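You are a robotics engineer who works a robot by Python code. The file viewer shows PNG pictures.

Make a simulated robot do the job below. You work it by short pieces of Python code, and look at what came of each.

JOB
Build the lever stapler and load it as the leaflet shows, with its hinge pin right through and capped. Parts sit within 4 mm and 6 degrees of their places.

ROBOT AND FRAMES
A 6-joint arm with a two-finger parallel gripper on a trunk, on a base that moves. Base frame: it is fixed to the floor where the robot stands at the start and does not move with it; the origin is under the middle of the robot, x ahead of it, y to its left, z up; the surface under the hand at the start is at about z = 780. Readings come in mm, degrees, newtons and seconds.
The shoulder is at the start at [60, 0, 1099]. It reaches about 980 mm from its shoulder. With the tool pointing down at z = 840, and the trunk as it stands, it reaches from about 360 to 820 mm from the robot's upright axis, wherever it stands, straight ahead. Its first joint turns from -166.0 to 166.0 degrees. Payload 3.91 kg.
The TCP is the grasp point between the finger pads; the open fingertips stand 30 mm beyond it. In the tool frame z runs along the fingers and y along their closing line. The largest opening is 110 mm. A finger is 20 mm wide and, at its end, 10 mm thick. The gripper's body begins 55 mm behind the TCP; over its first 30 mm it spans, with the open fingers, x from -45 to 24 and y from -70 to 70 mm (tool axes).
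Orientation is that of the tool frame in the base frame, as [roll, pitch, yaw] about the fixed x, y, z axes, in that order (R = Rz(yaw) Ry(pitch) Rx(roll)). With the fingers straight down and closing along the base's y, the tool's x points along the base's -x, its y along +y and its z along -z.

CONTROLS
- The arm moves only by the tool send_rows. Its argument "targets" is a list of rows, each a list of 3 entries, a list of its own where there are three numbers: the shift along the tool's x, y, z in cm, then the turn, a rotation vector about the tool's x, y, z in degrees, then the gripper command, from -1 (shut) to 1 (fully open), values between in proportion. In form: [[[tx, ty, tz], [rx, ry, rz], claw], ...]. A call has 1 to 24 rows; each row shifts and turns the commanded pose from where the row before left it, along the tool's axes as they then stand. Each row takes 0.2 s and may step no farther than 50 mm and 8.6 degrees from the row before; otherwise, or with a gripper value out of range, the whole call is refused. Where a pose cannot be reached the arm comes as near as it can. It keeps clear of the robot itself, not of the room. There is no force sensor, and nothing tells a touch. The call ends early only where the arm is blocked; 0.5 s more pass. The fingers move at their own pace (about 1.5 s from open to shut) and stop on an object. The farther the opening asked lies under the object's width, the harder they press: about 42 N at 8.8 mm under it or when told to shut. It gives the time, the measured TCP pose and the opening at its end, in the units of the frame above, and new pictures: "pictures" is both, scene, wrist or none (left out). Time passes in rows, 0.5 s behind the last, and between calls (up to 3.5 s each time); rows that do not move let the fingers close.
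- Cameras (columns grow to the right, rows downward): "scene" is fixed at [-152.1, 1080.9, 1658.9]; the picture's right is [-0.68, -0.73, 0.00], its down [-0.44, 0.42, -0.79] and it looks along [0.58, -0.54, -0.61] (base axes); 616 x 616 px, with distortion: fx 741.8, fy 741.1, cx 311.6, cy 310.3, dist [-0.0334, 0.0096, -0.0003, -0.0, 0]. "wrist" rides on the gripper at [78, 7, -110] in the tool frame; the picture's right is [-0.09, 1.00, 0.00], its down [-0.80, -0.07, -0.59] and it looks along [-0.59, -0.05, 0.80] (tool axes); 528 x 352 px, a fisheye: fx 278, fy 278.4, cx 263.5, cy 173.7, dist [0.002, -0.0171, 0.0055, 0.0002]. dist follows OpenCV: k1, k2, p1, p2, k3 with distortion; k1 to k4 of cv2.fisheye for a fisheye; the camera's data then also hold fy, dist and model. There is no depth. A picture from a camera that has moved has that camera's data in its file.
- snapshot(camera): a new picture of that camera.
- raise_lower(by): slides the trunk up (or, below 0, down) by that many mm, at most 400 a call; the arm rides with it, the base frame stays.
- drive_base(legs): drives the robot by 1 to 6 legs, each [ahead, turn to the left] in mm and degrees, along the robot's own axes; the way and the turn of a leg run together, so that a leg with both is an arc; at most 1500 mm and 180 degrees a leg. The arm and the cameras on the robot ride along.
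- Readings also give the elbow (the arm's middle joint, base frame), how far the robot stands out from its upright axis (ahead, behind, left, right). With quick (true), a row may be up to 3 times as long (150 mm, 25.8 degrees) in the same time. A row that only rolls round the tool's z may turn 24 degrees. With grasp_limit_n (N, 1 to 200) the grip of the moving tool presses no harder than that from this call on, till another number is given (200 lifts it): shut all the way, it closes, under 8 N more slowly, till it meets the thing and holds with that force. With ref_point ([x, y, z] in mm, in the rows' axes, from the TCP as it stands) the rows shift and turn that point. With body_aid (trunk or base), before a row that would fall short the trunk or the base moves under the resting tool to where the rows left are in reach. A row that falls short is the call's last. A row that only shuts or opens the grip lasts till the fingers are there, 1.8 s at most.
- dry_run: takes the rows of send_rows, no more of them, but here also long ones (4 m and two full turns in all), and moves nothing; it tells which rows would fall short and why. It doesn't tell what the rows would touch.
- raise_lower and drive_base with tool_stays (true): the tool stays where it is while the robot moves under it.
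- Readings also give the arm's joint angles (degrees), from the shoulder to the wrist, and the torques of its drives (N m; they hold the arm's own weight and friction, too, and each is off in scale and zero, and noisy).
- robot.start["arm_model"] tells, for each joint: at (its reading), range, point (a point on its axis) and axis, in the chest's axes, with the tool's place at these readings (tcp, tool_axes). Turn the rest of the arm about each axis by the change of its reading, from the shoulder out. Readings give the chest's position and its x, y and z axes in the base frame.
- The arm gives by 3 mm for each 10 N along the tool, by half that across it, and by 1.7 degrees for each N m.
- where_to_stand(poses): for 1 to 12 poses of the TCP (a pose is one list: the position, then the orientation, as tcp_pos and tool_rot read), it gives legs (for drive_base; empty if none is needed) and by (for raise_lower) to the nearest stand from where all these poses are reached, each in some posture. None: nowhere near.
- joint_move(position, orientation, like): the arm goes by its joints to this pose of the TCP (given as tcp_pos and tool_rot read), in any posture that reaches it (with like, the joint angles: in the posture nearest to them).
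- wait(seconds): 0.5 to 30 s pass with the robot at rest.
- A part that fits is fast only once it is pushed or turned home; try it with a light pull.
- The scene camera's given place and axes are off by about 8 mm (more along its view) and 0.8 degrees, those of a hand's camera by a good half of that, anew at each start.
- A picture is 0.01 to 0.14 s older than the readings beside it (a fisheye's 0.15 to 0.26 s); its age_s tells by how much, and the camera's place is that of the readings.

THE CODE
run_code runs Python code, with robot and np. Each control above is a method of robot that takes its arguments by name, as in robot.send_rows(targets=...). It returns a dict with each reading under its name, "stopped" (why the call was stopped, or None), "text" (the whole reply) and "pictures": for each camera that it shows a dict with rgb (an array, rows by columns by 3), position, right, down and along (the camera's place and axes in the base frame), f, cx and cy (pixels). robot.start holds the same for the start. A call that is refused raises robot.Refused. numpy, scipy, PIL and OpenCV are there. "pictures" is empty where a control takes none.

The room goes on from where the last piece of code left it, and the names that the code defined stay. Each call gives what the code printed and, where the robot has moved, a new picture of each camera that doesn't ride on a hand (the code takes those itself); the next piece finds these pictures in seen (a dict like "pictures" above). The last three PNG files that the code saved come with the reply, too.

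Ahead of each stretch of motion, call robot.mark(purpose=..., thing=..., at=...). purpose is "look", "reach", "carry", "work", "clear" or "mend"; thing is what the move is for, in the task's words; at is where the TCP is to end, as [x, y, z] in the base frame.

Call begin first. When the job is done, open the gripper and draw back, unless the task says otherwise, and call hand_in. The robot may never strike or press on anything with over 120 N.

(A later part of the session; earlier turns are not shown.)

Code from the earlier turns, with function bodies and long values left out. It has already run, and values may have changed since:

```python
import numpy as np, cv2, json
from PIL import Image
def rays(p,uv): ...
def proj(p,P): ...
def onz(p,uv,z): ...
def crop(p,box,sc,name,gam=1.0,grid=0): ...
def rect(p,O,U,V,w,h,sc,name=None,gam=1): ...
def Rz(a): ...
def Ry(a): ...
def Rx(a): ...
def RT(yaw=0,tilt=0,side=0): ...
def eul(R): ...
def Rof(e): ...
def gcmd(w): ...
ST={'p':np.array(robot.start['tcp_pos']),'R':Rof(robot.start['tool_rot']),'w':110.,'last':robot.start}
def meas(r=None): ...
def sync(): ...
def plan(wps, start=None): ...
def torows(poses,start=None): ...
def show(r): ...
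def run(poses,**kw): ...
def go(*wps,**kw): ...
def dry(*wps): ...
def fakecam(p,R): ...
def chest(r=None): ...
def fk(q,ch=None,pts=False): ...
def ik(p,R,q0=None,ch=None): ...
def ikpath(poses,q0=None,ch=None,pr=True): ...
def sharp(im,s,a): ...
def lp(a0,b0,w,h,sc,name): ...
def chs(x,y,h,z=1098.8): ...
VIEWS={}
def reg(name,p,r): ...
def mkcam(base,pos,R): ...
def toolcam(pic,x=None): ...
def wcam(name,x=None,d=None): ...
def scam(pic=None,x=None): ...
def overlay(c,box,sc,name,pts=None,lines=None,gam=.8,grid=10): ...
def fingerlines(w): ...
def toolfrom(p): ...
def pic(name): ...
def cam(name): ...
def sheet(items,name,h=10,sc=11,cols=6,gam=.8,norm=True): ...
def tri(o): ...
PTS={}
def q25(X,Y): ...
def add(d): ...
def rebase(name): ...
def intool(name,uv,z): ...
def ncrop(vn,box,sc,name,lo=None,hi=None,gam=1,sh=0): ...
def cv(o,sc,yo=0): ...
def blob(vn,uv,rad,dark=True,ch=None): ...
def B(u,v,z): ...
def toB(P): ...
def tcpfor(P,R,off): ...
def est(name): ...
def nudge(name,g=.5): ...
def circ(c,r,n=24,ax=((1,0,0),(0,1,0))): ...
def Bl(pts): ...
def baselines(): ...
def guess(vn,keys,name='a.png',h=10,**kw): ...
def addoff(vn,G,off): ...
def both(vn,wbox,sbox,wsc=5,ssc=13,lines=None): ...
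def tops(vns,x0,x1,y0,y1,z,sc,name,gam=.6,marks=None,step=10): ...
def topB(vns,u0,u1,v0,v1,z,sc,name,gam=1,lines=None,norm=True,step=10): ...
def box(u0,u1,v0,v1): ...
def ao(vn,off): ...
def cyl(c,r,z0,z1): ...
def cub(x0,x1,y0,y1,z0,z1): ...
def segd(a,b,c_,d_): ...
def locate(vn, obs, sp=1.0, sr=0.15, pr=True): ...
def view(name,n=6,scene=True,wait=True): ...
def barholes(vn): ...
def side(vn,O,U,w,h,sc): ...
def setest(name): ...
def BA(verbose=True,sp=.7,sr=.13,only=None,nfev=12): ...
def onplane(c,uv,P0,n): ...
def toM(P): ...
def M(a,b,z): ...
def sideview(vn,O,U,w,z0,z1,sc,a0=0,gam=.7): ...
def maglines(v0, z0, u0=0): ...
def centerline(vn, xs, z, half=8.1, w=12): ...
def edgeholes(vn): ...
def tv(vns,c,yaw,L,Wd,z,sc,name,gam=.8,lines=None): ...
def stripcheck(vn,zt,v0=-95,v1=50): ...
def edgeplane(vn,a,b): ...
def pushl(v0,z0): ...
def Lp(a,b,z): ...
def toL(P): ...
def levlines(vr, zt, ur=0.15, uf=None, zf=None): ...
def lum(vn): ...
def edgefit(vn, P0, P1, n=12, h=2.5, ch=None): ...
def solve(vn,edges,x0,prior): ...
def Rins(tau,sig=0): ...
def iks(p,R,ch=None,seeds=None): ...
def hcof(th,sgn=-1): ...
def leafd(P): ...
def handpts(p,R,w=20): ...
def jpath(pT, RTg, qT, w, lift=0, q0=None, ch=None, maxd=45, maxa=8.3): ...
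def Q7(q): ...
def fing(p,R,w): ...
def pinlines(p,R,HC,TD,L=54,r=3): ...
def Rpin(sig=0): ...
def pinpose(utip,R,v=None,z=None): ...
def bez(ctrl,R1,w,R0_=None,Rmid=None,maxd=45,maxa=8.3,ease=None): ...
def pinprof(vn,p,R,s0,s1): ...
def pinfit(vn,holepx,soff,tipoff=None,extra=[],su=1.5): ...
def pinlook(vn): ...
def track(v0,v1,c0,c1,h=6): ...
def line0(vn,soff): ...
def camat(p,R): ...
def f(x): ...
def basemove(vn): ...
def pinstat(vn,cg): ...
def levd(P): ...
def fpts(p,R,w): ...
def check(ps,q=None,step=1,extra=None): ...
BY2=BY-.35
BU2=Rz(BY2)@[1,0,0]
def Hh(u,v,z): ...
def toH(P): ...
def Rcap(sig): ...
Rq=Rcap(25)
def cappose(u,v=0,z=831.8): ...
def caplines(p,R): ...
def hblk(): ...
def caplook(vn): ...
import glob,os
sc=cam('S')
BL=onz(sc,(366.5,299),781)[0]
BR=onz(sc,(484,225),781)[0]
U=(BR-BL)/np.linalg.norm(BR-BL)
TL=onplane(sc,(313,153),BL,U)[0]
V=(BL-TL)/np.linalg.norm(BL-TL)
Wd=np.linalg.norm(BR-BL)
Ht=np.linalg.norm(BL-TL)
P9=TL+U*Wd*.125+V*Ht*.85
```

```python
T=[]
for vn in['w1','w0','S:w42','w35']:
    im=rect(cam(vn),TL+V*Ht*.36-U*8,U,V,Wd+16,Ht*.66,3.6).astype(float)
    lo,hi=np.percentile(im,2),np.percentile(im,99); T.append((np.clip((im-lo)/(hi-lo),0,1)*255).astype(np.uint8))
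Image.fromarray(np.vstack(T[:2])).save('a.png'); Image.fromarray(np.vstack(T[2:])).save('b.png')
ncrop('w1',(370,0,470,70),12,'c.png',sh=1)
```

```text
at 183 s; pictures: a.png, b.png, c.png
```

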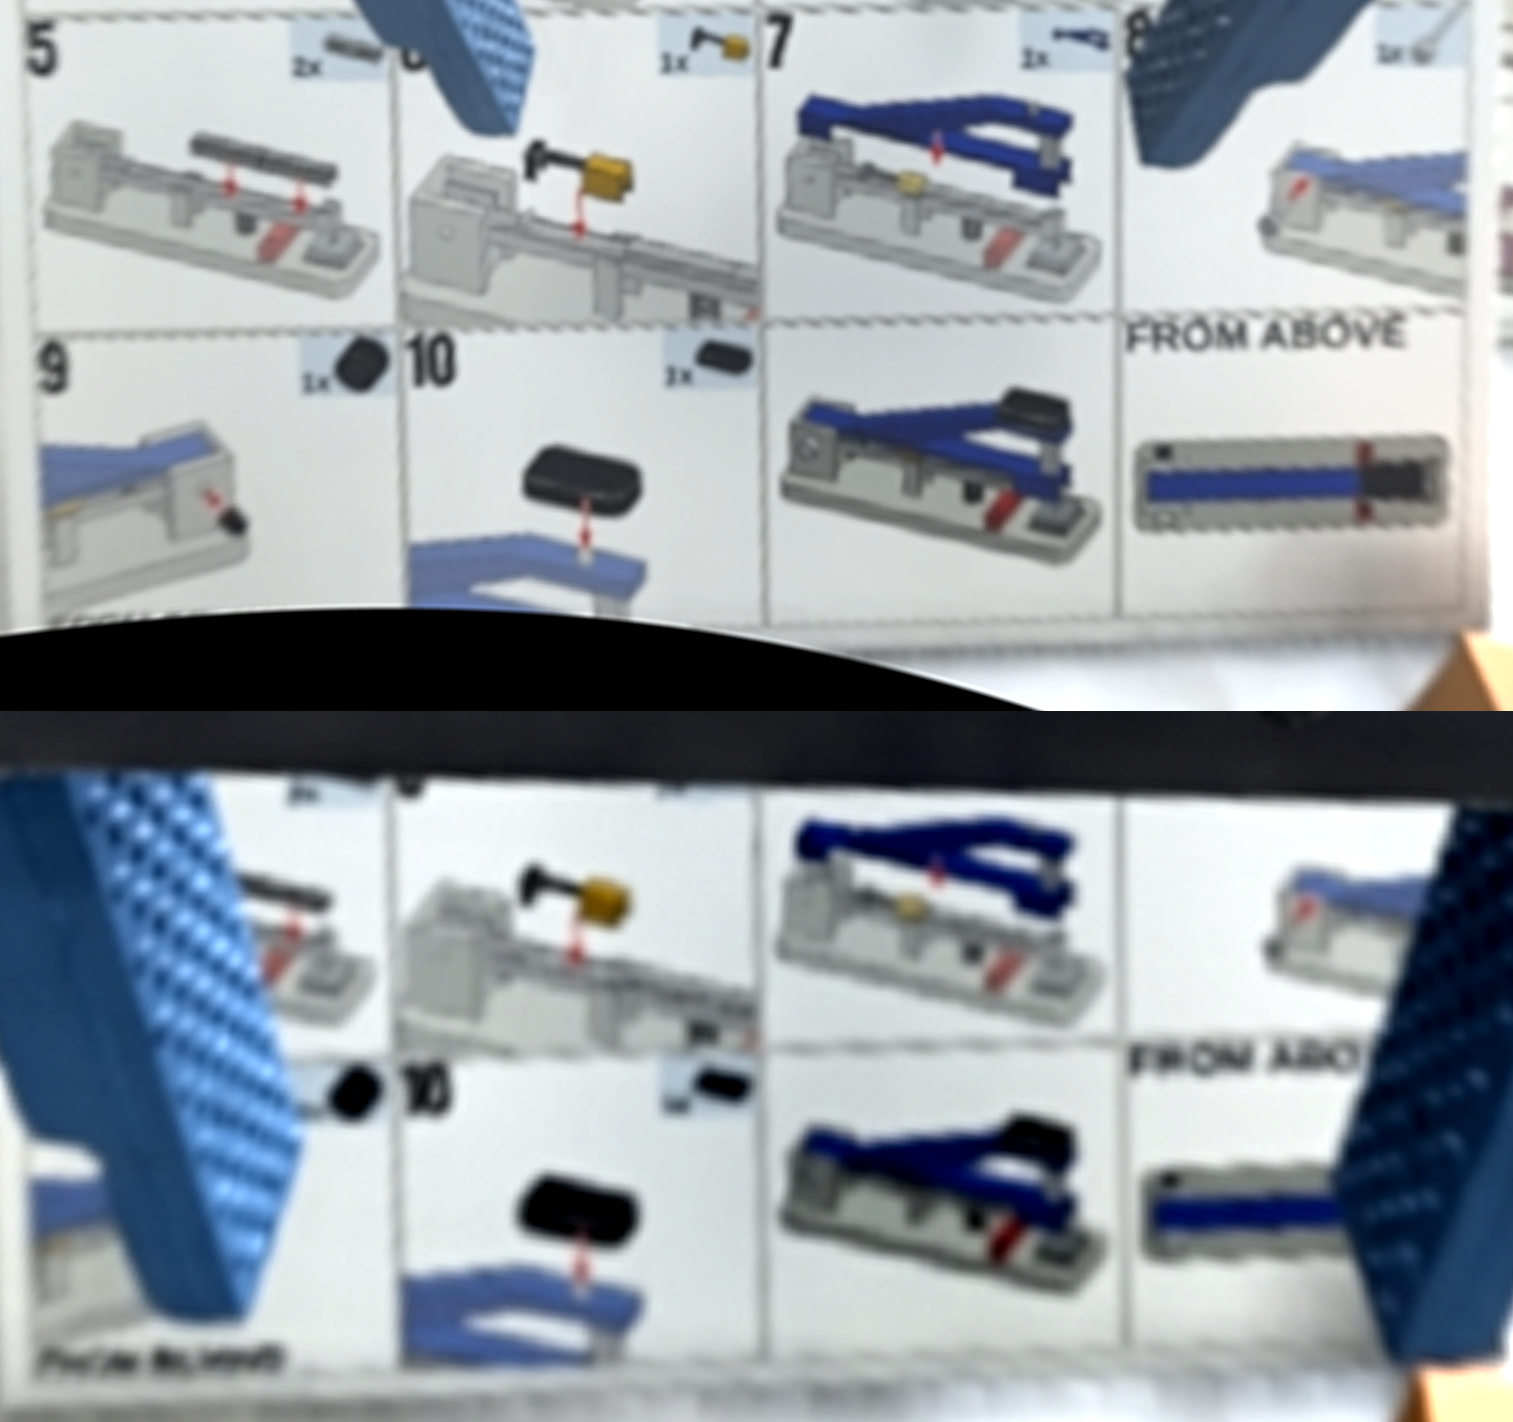

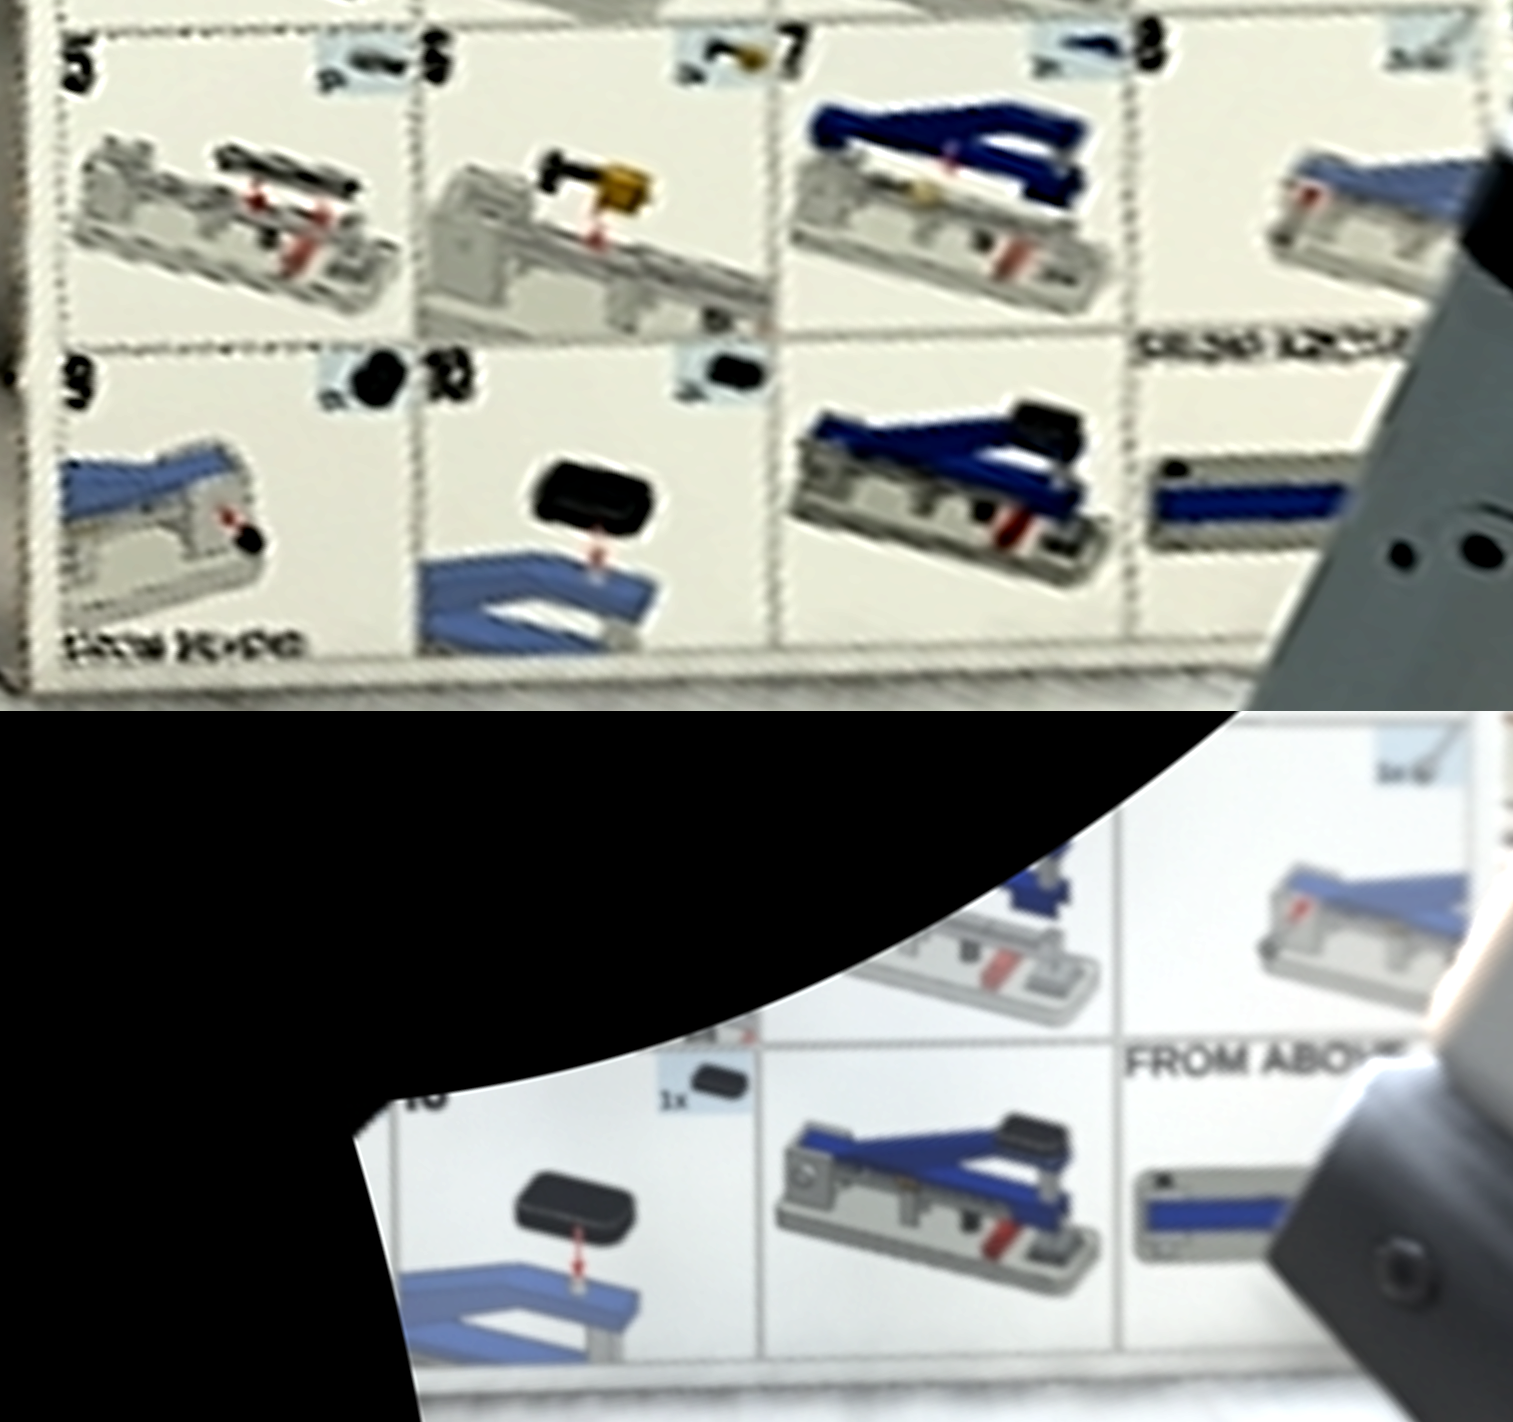

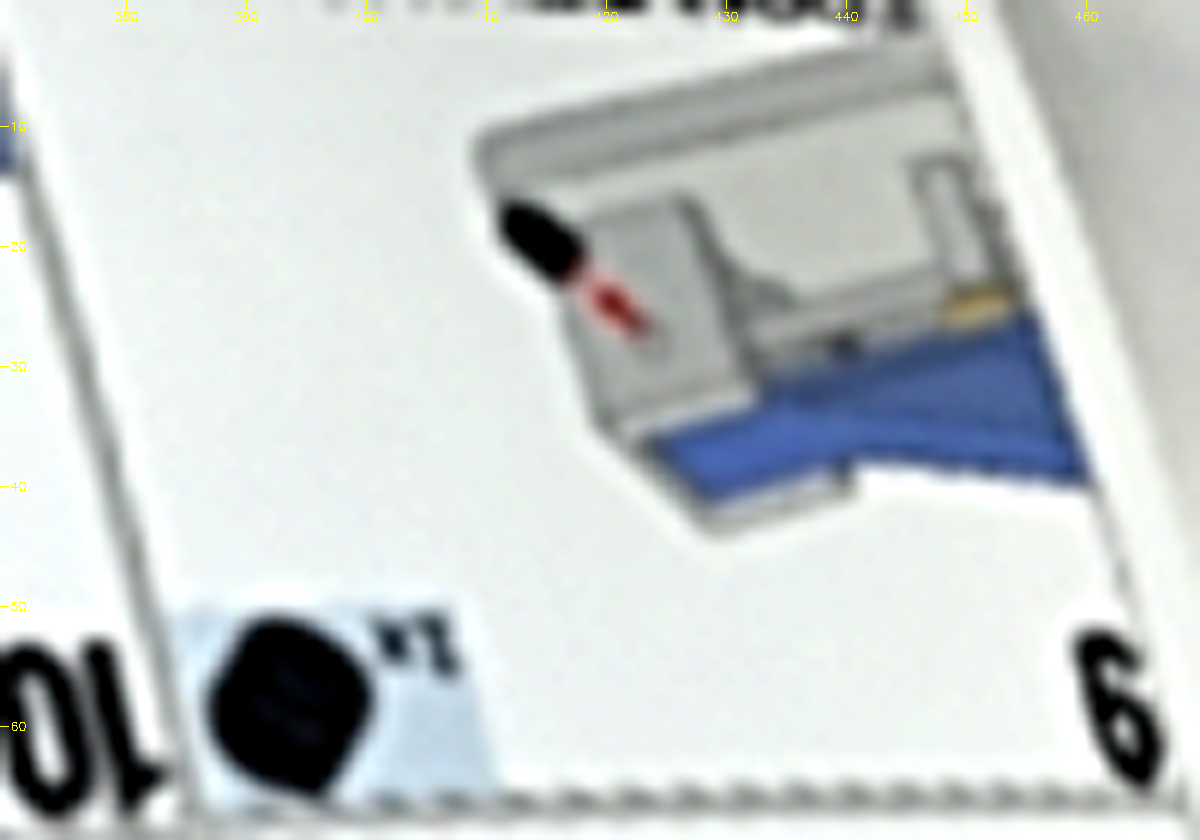

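```python
robot.mark(purpose='work',thing='cap',at=[float(x) for x in cappose(21,-1.3,832.2)])
go((cappose(20.6,-1.3,832.2),Rq,None,2))
Rv=RT(BY2+90); pp=Hh(1.0,-.8,853)
robot.mark(purpose='clear',thing='cap',at=[float(x) for x in ST['p']+BU2*10+[0,-8,22]])
go((None,None,27))
view('w61')
crop(pic('w61'),(215,15,335,165),8,'a.png',.7,10)
sv=(ST['p'].copy(),ST['R'].copy())
p1=ST['p']-Rq[:,2]*24
ST['p']=p1; ps=bez([p1+[0,-5,32],Hh(12,-2,912),Hh(1,-.8,888)],Rv,86); ST['p']=sv[0]
check(ps); print(len(ps)); PS=ps
for p,R,w in ps: print(toH(p+R@[0,0,30]).round(0),end=' ')
```

```text
t 183.3 tcp [524.1, 688.6, 844.9] rot [147.4, -37.2, -155.3] w 13.8 stop None | err [-0.81 -0.28 -2.22] [ 0.41 -0.   -0.27]
  q [-11.6, 27.3, 0.0, 102.1, 30.1, 89.7, -3.7] tq [-0.02, -18.46, -2.5, -6.04, 0.12, 1.23, 0.06]
t 183.9 tcp [523.3, 690.3, 844.4] rot [147.4, -37.2, -155.3] w 26.9 stop None | err [-1.61  1.42 -2.72] [ 0.41 -0.   -0.27]
  q [-11.8, 27.3, 0.0, 102.2, 30.2, 89.6, -3.6] tq [0.77, -18.99, -2.5, -7.1, 0.31, 1.0, 0.11]
w61 tcp [523.82 688.   846.17] rot [ 147.5   -37.34 -155.36] err [-1.09 -0.88 -0.94] [ 0.29  0.09 -0.28]
[540. 682. 871.] [-12.  26.  97.  26.  93.  -7.] 0.0 minz 821.0 leaf 58.0 stapler 9.0
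[537. 681. 878.] [-13.  25.  97.  23.  92. -12.] 0.0 minz 827.0 leaf 61.0 stapler 13.0
[533. 682. 884.] [-15.  23.  98.  20.  91. -17.] 0.0 minz 833.0 leaf 70.0 stapler 16.0
[527. 683. 889.] [-16.  21.  99.  17.  89. -21.] 0.0 minz 838.0 leaf 73.0 stapler 16.0
[520. 684. 894.] [-18.  18. 101.  15.  87. -26.] 0.0 minz 844.0 leaf 79.0 stapler 15.0
[512. 686. 897.] [-20.  16. 102.  12.  84. -30.] 0.0 minz 848.0 leaf 89.0 stapler 12.0
[505. 687. 899.] [-22.  14. 104.  10.  81. -34.] 0.0 minz 852.0 leaf 101.0 stapler 11.0
[497. 689. 899.] [-24.  11. 107.   8.  77. -38.] 0.0 minz 856.0 leaf 113.0 stapler 10.0
[490. 690. 899.] [-26.   9. 109.   6.  74. -42.] 0.0 minz 858.0 leaf 115.0 stapler 9.0
[484. 691. 897.] [-27.   6. 112.   4.  69. -46.] 0.0 minz 859.0 leaf 118.0 stapler 8.0
[479. 692. 893.] [-29.   4. 115.   2.  64. -51.] 0.0 minz 859.0 leaf 120.0 stapler 7.0
[475. 693. 888.] [-30.   2. 118.   0.  59. -55.] 0.0 minz 858.0 leaf 121.0 stapler 8.0
12
[ 46.  -9. 849.] [ 43. -10. 855.] [ 40. -11. 860.] [ 36. -11. 864.] [ 30. -11. 867.] [ 25. -10. 870.] [ 19.  -8. 871.] [ 14.  -7. 871.] [  9.  -5. 870.] [  5.  -3. 867.] [  2.  -2. 863.] [  1.  -1. 858.]
at 184 s; pictures: scene, a.png
```

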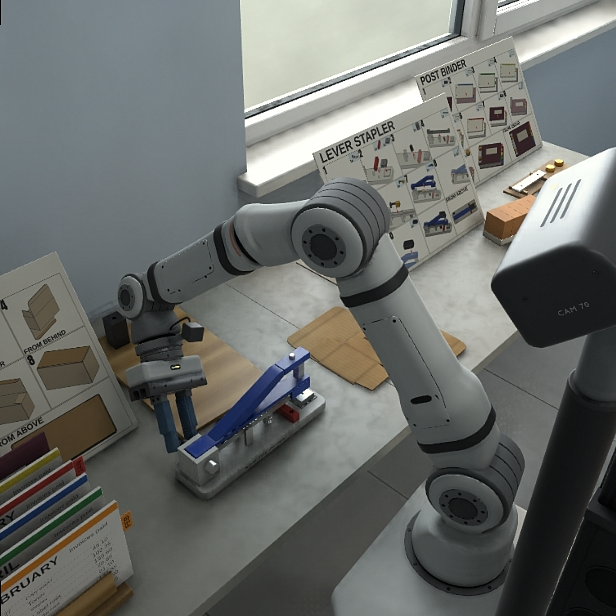

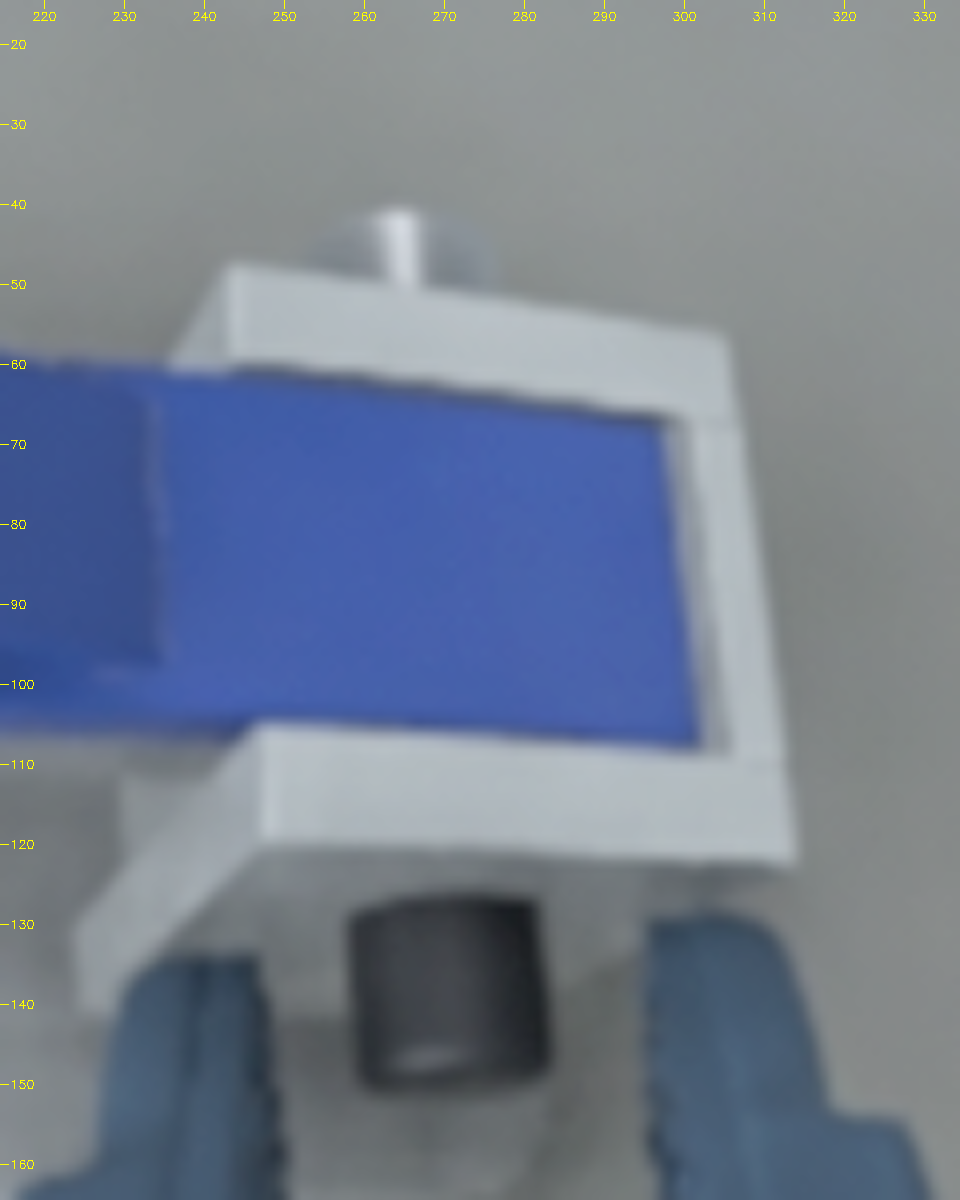

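```python
robot.mark(purpose='reach',thing='cap and hinge pin',at=[float(x) for x in pp])
p1=ST['p']-Rq[:,2]*24
ps0=plan([(p1,None,30,13)])
ST['p']=p1; ps=bez([p1+[0,-5,42],Hh(12,-2,925),Hh(1,-.8,888)],Rv,86); ST['p']=sv[0]
ps=[(p,R,min(86,36+7*i)) for i,(p,R,w) in enumerate(ps)]
ps=ps0+ps+plan([(pp+[0,0,14],Rv,86,12),(pp,Rv,86,7)],start=ps[-1])
check(ps[:15],step=2)
run(ps)
view('w62')
crop(pic('w62'),(0,0,528,352),2.5,'a.png',.8,20)
p,R=est('w62'); print(toH(p))
overlay(cam('w62'),(175,95,375,225),6,'b.png',lines=hblk()+fing(p,R,87),gam=.7)
ncrop('S:w62',(160,400,250,500),11,'c.png',gam=.8,sh=.3)
```

```text
[533. 686. 855.] [-11.  27. 100.  29.  92.  -3.] 0.0 minz 818.0 leaf 55.0 stapler 0.0
[540. 682. 873.] [-12.  26.  97.  26.  93.  -7.] 0.0 minz 834.0 leaf 58.0 stapler 11.0
[533. 682. 890.] [-15.  22.  98.  20.  92. -16.] 0.0 minz 847.0 leaf 73.0 stapler 21.0
[520. 684. 902.] [-18.  18. 100.  15.  88. -25.] 0.0 minz 856.0 leaf 83.0 stapler 21.0
[505. 687. 907.] [-22.  13. 104.  10.  82. -34.] 0.0 minz 862.0 leaf 105.0 stapler 19.0
[490. 690. 906.] [-26.   8. 109.   6.  75. -42.] 0.0 minz 865.0 leaf 119.0 stapler 16.0
[479. 692. 896.] [-29.   4. 115.   2.  65. -51.] 0.0 minz 862.0 leaf 121.0 stapler 8.0
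[475. 693. 878.] [-30.   3. 119.   0.  58. -55.] 0.0 minz 848.0 leaf 116.0 stapler 0.0
t 188.4 tcp [473.9, 693.9, 851.9] rot [-179.8, 0.2, -86.2] w 85.2 stop None | err [-1.33  1.2  -1.1 ] [ 0.21 -0.19 -0.35]
  q [-30.3, 4.6, 0.0, 121.8, 0.1, 53.3, -54.3] tq [0.87, -10.49, -2.33, -8.3, -0.16, 0.14, 0.11]
w62 tcp [475.44 691.85 851.78] rot [-179.94    0.03  -86.34] err [ 0.21 -0.85 -1.22] [ 0.03 -0.06 -0.49]
[  0.61  -0.5  851.69]
at 189 s; pictures: scene, a.png, b.png, c.png
```

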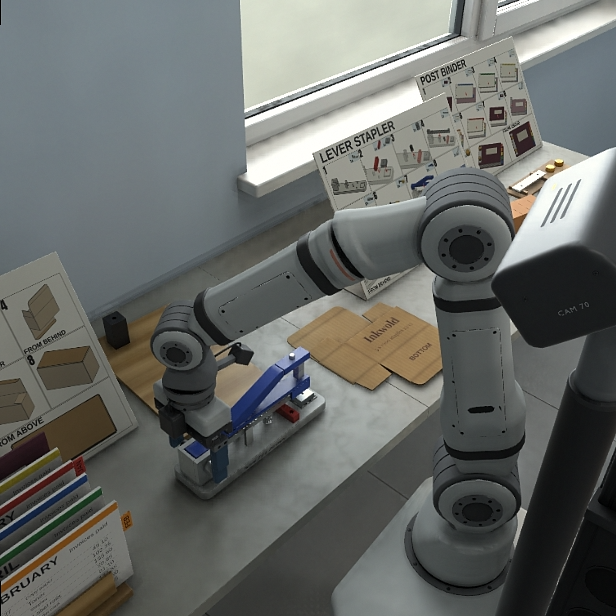

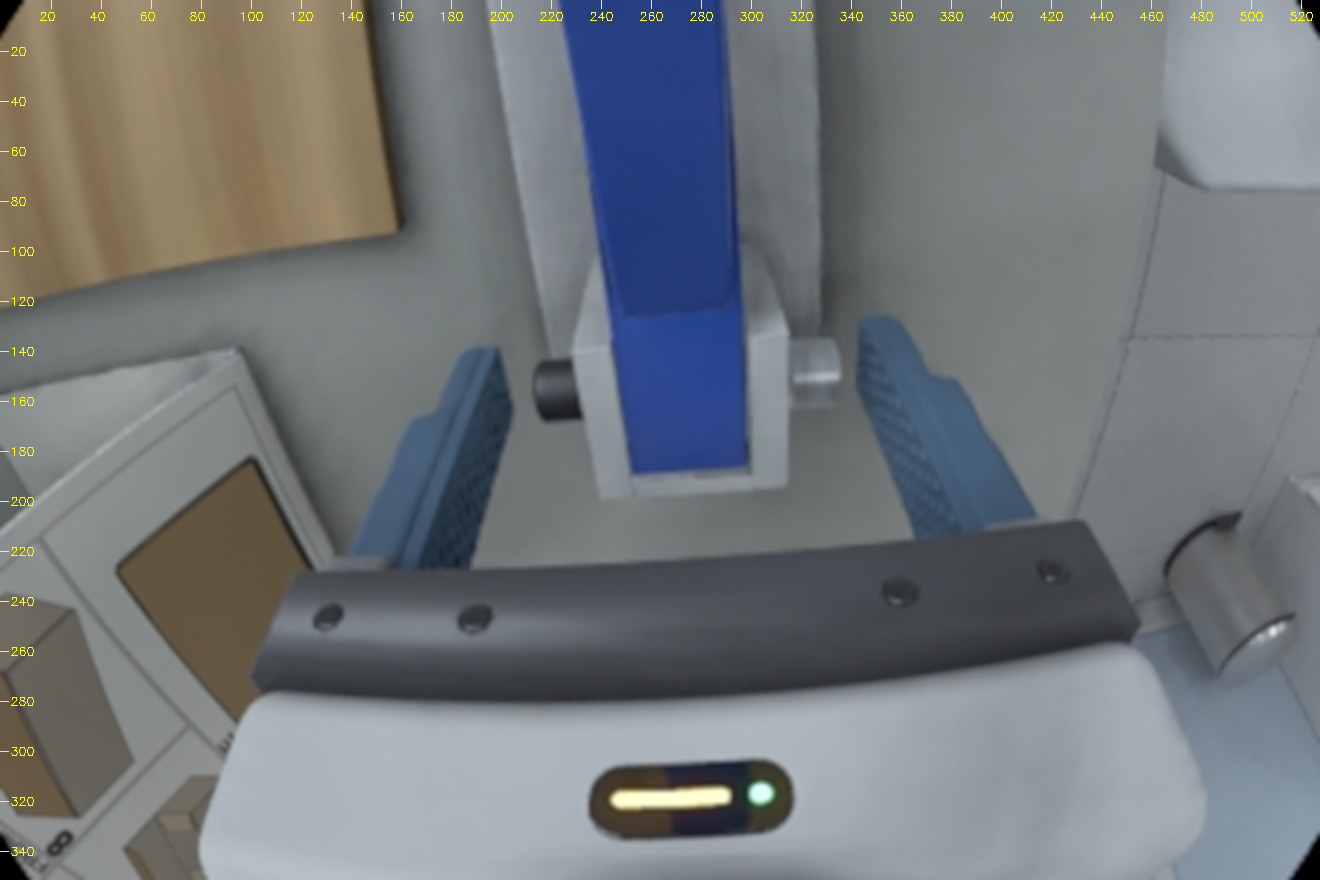

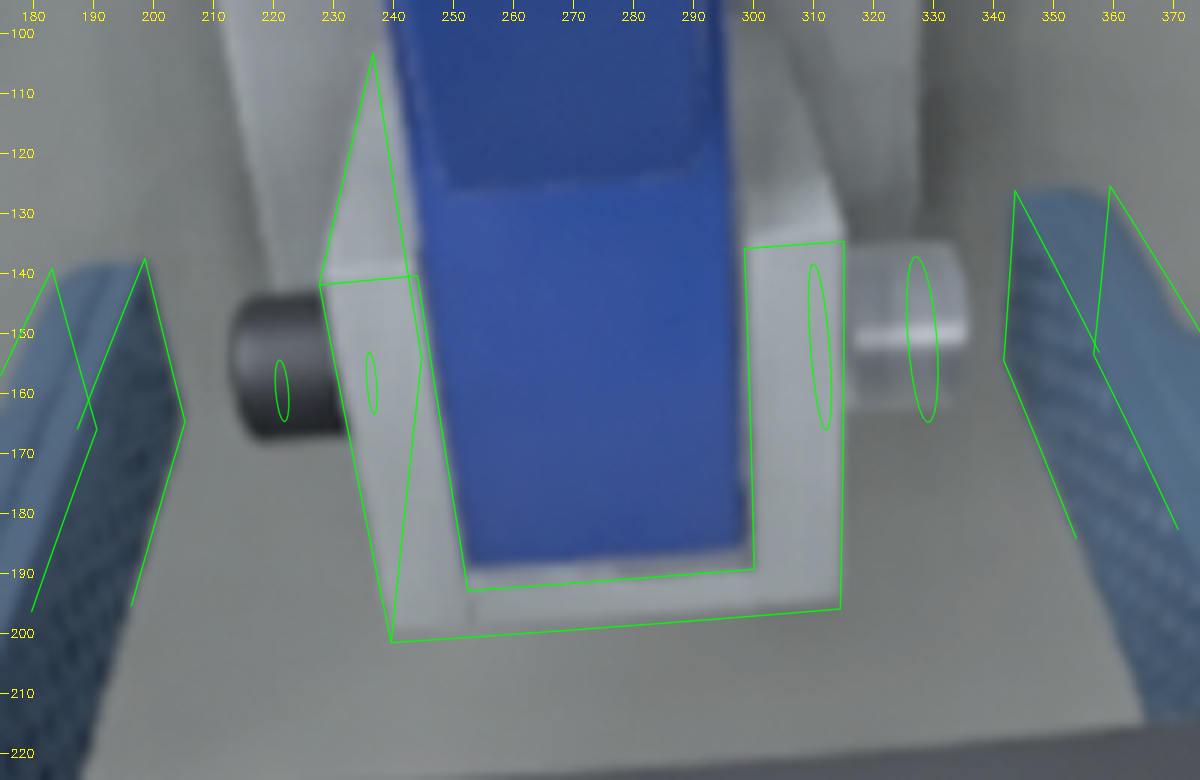

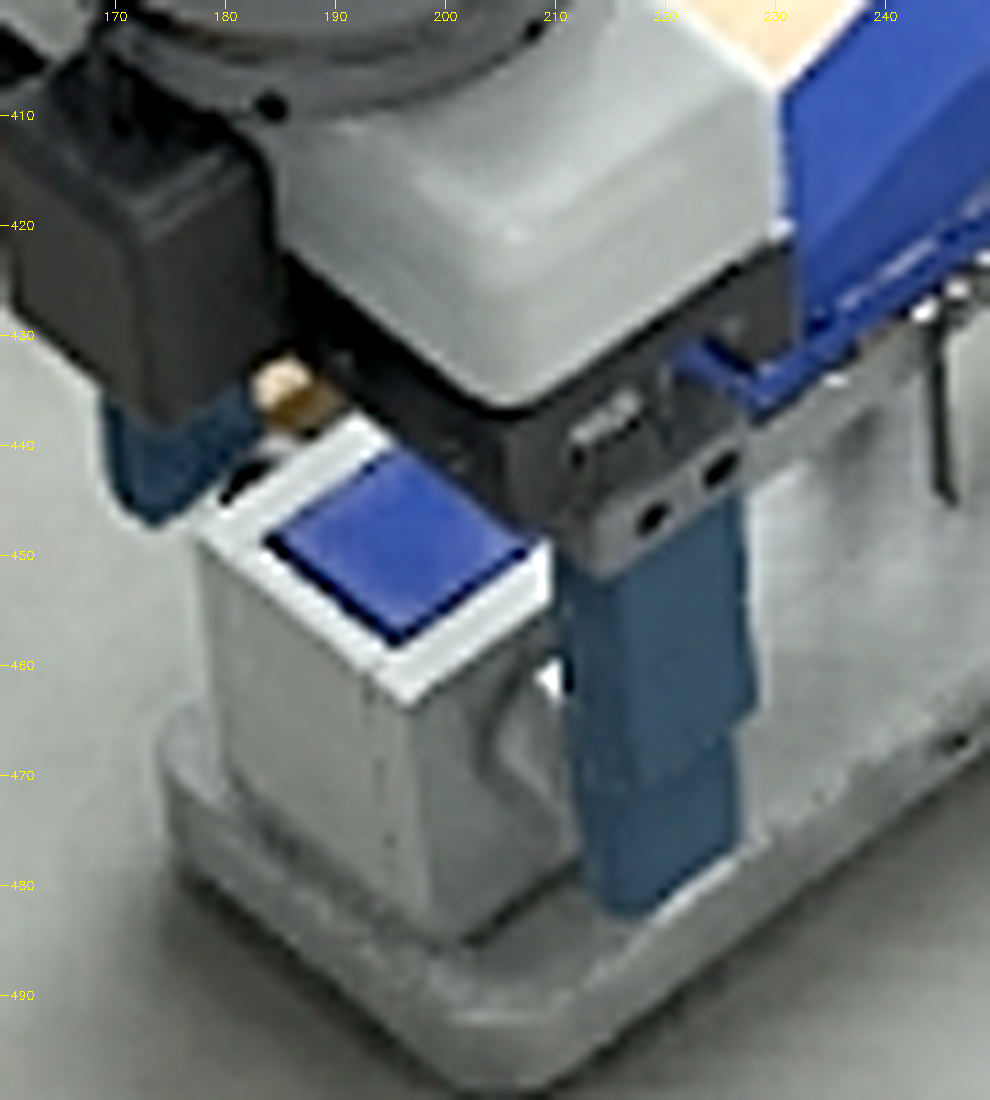

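```python
robot.mark(purpose='work',thing='cap and hinge pin',at=[float(x) for x in pp])
go((None,None,0),(None,None,0),grasp_limit_n=35)
view('w63')
p,R=est('w63'); print(toH(p),ST['last']['gripper_width'])
overlay(cam('w63'),(175,95,375,225),6,'b.png',lines=hblk(),gam=.7)
ncrop('S:w63',(160,400,250,500),11,'c.png',gam=.8,sh=.3)
```

```text
t 194.3 tcp [474.6, 693.5, 851.4] rot [-179.8, 0.2, -86.2] w 65.8 stop None | err [-0.63  0.8  -1.6 ] [ 0.21 -0.19 -0.35]
  q [-30.3, 4.7, 0.0, 121.8, 0.0, 53.2, -54.3] tq [0.72, -10.89, -2.35, -7.98, -0.12, 0.24, 0.21]
w63 tcp [475.45 691.89 851.43] rot [-179.9    -0.01  -86.22] err [ 0.22 -0.82 -1.57] [-0.01 -0.1  -0.37]
[  0.79  -0.79 851.42] 65.8
at 196 s; pictures: scene, b.png, c.png
```

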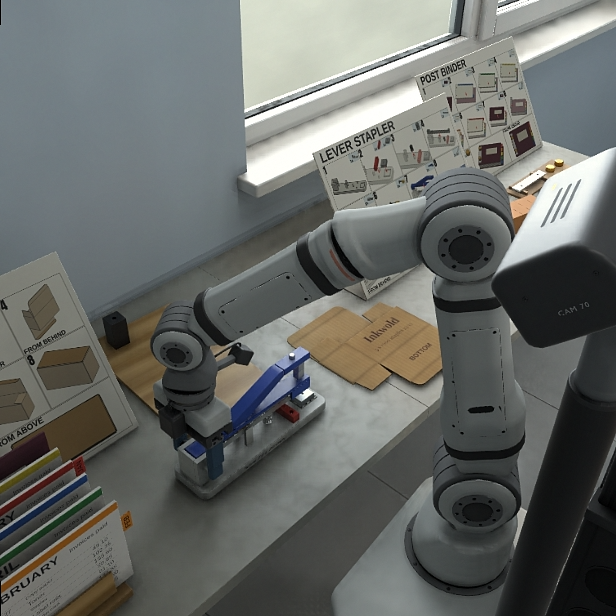

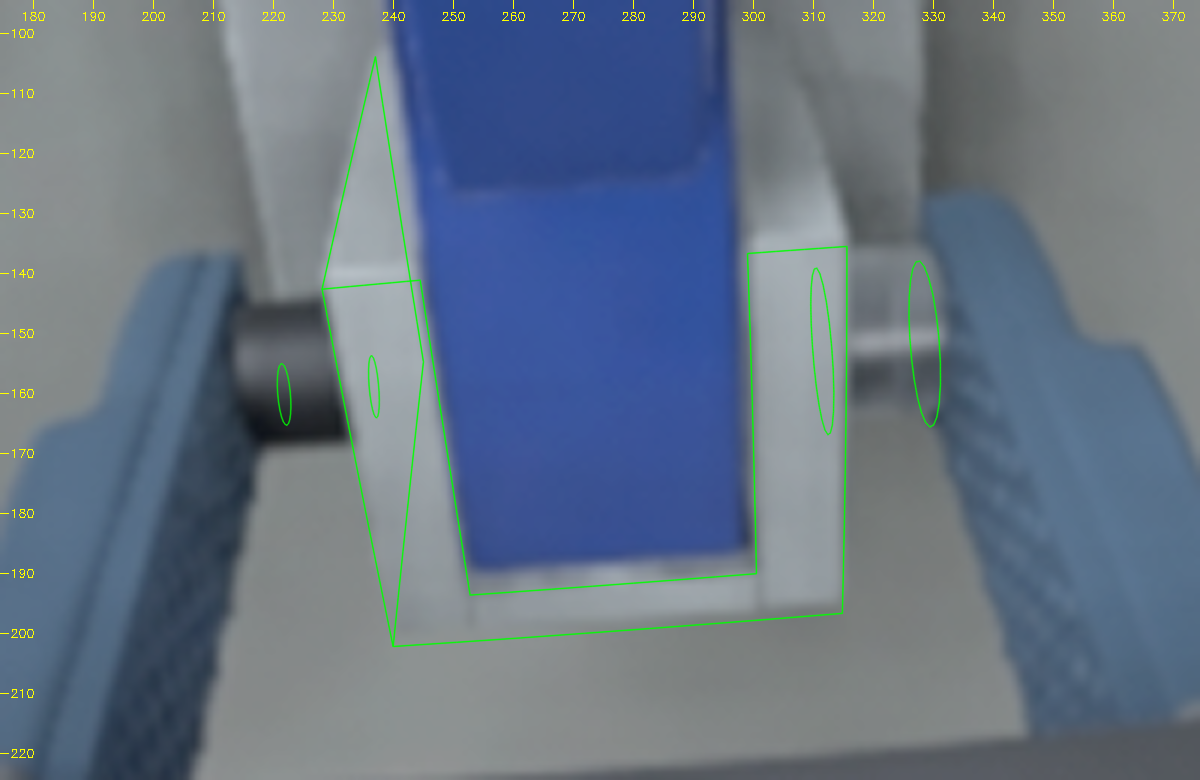

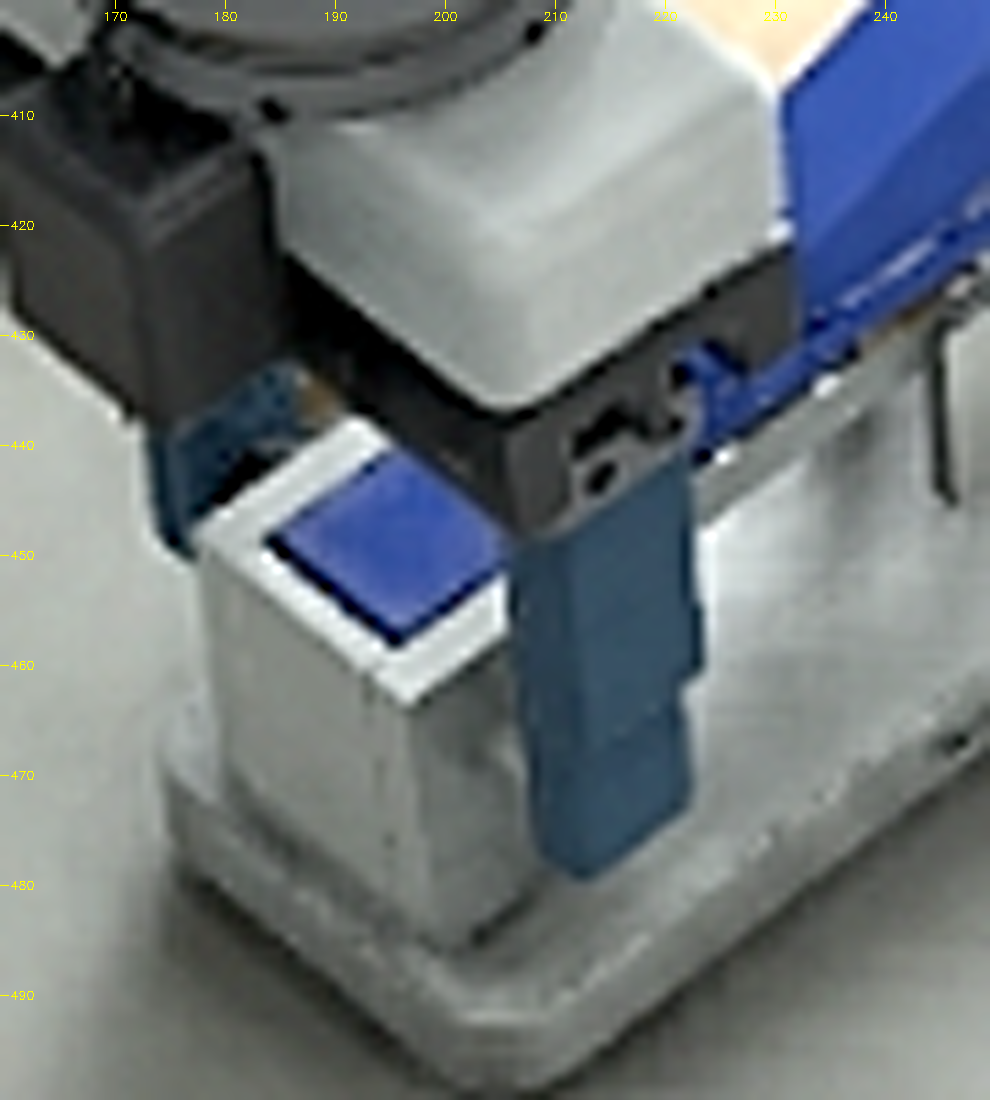

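```python
cand=[]
for vn in VIEWS:
    c=cam(vn); P=np.array([752,554,803.]); q=proj(c,P)[0]; d=c['position']-P
    if 25<q[0]<500 and 20<q[1]<215 and -d@c['along']>0: cand.append((vn,q.round(0),int(np.linalg.norm(d)),int(np.degrees(np.arcsin(d[2]/np.linalg.norm(d))))))
print(cand)
rr=lambda L,W:[box(-L/2,L/2,-W/2,W/2)]
tv(['w27','w9','w19','w30','w42','S'],(752,554),-24,90,64,803,8,'a.png',lines=rr(56,36))
ncrop('w53',(40,110,130,165),12,'b.png',gam=.7,sh=.5)
```

```text
[('w2', array([298., 158.]), 443, 56), ('w3', array([316., 170.]), 296, 53), ('w9', array([362.,  80.]), 211, 64), ('g2', array([395., 107.]), 156, 56), ('w10', array([ 34., 197.]), 350, 29), ('w13', array([ 30., 208.]), 345, 27), ('w19', array([410., 127.]), 269, 51), ('g4', array([460., 177.]), 207, 36), ('w24', array([ 34., 165.]), 351, 34), ('w25', array([ 28., 171.]), 344, 32), ('w27', array([140.,  99.]), 198, 58), ('g6', array([124., 120.]), 171, 53), ('w30', array([183., 190.]), 230, 47), ('w36', array([ 36., 105.]), 362, 40), ('w37', array([ 27., 105.]), 354, 39), ('w42', array([47., 93.]), 381, 44), ('w53', array([ 83., 147.]), 269, 12), ('w54', array([ 65., 179.]), 247, 6), ('g10', array([ 66., 179.]), 247, 5)]
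at 196 s; pictures: a.png, b.png
```

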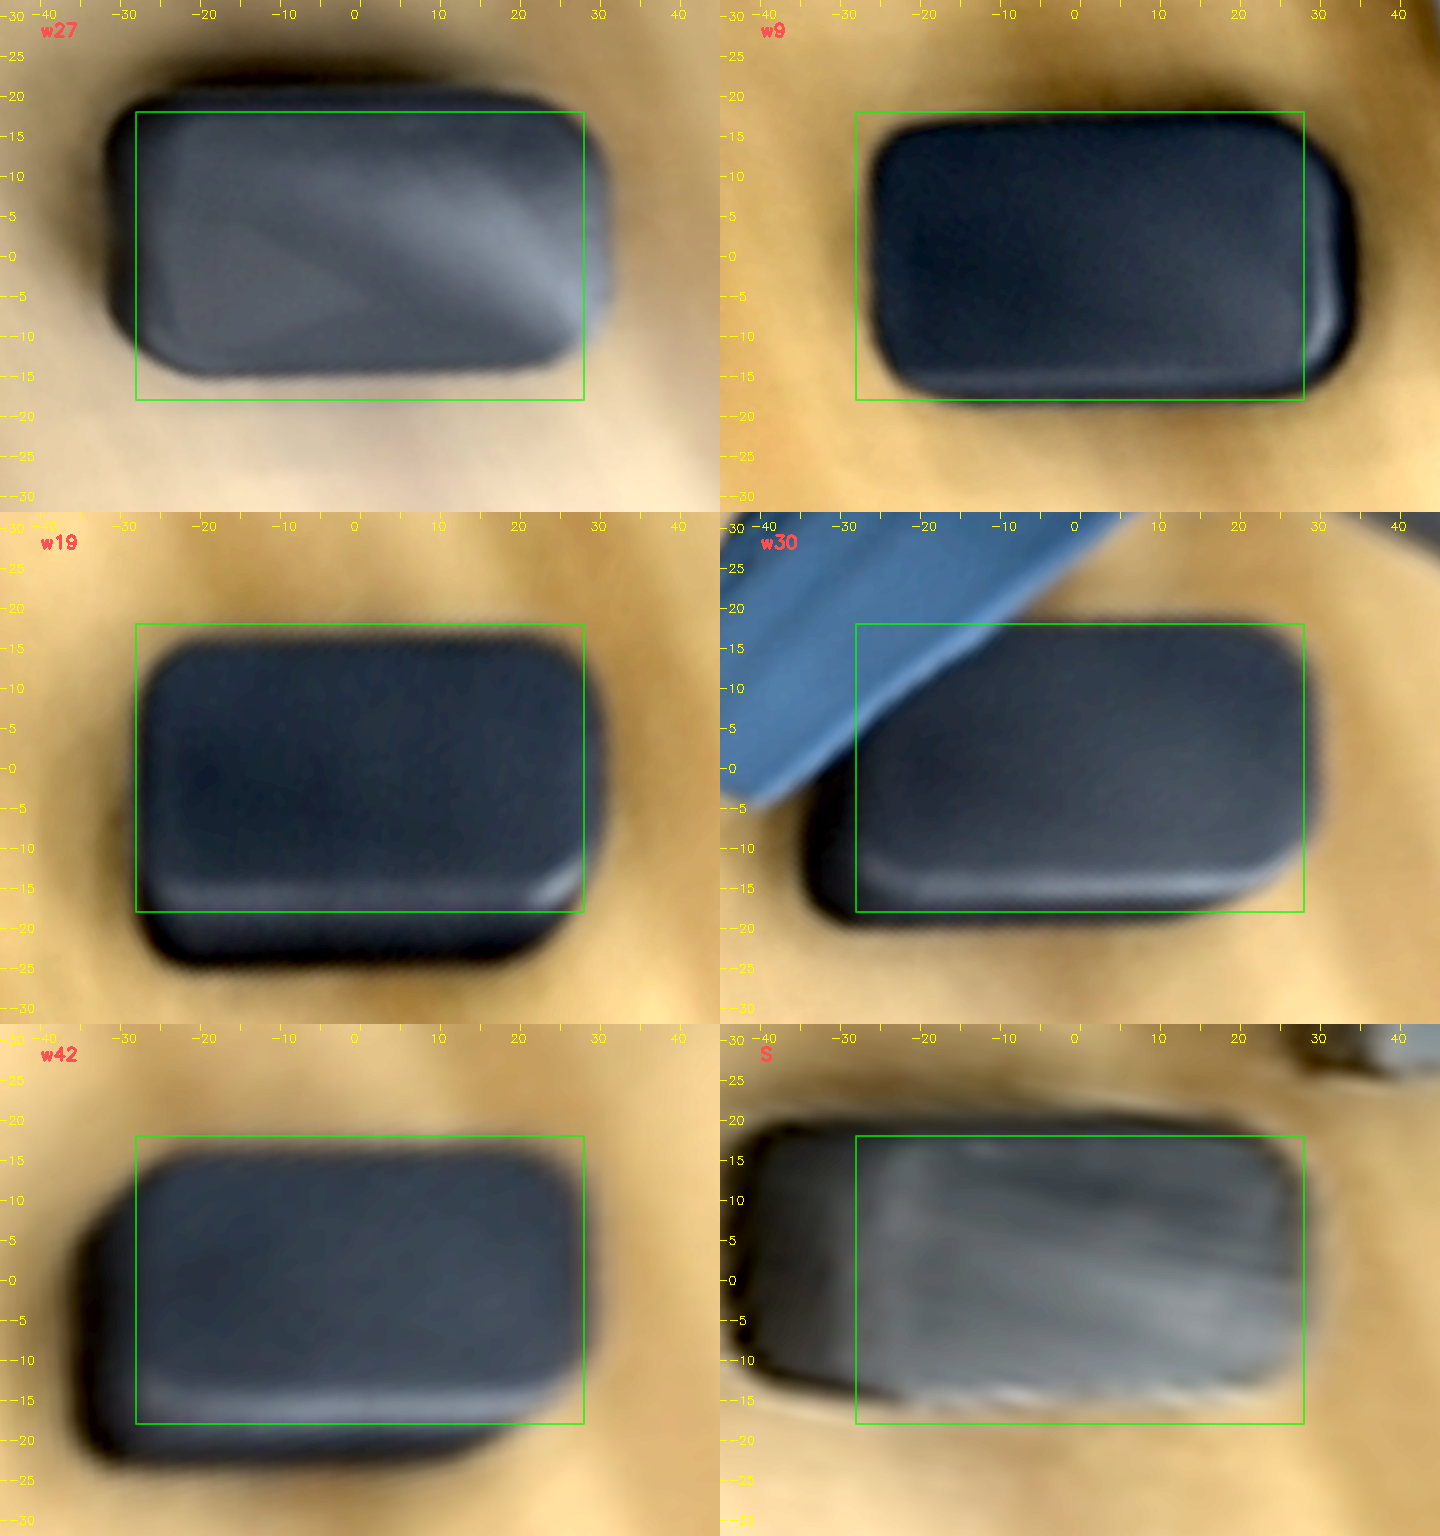

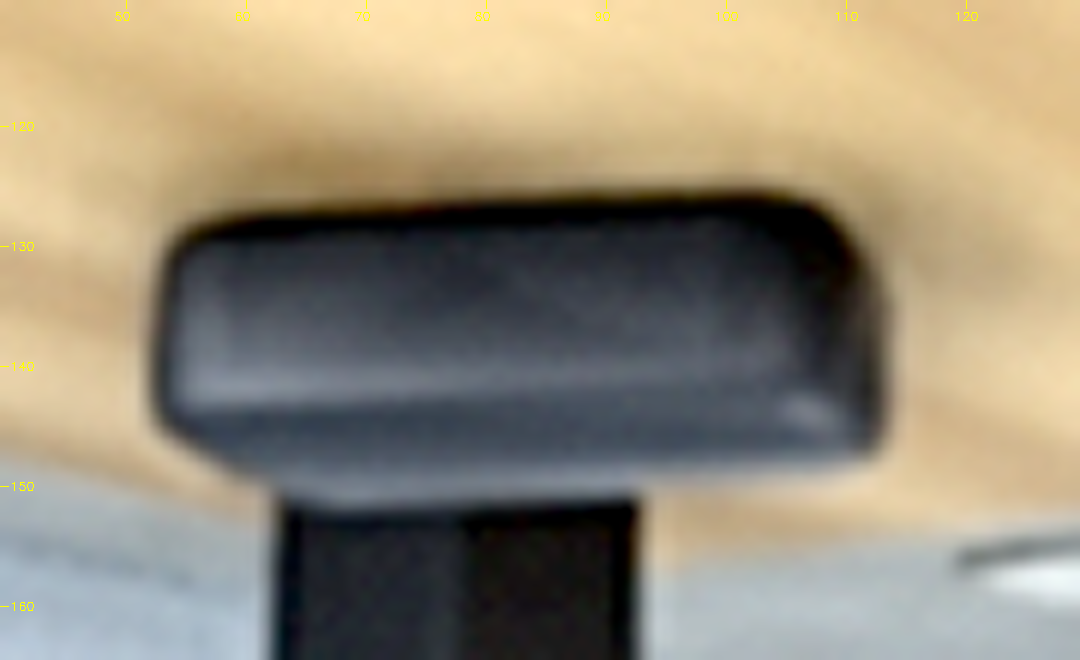

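```python
def padsil(vn,c0,yaw,z,L=100,Wd=76,sc=4):
    U=Rz(yaw)@[1,0,0]; V=Rz(yaw)@[0,1,0]
    im=rect(cam(vn),np.array([c0[0],c0[1],z])-U*L/2+V*Wd/2,U,-V,L,Wd,sc).astype(float)
    k=(im[...,0]-im[...,2])/(im.sum(2)+30); m=(k<.035).astype(np.uint8)
    n,lab,st,ce=cv2.connectedComponentsWithStats(m); i=lab[int(Wd*sc/2),int(L*sc/2)]; ys,xs=np.nonzero(lab==i)
    a=(xs+.5)/sc-L/2; b=Wd/2-(ys+.5)/sc
    return np.array([(a.min()+a.max())/2,(b.min()+b.max())/2,a.max()-a.min(),b.max()-b.min(),a.mean(),b.mean()])
for vn in['w27','g6','w9','g2','w19','g4','w3','w42','w36','S']:
    print(vn,padsil(vn,(752,554),-23,794.5).round(1))
G=guess('w42',['st1','st2','cap','bNL','hNR','hFR','bxBR'],'a.png')
sheet([('w42','peg',(261.5,19.3)),('S:w53','peg',(291.5,354.5)),('S:w63','peg',(291.5,354.5)),('S:w42','peg',(291.5,354.5))],'b.png',h=10,sc=14,cols=4)
```

```text
w27 [ 5.4  1.4 65.  39.   5.   1.2]
g6 [ 5.6  0.6 66.  39.   5.2  0.5]
w9 [ 0.8  1.6 63.2 37.5  0.5  1.5]
g2 [ 1.5  2.4 64.8 38.   1.2  2.4]
w19 [ 3.1  2.4 61.  42.   2.6  2.6]
g4 [11.2  6.2 77.2 60.2  9.3  5.5]
w3 [ 2.1 10.6 95.5 54.5  4.9 11.3]
w42 [ 4.1  2.1 63.5 40.   3.8  2.3]
w36 [ 4.8  2.9 65.8 41.5  4.2  3. ]
S [ 4.5  1.1 66.8 35.   4.8  1.2]
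at 196 s; pictures: a.png, b.png
```

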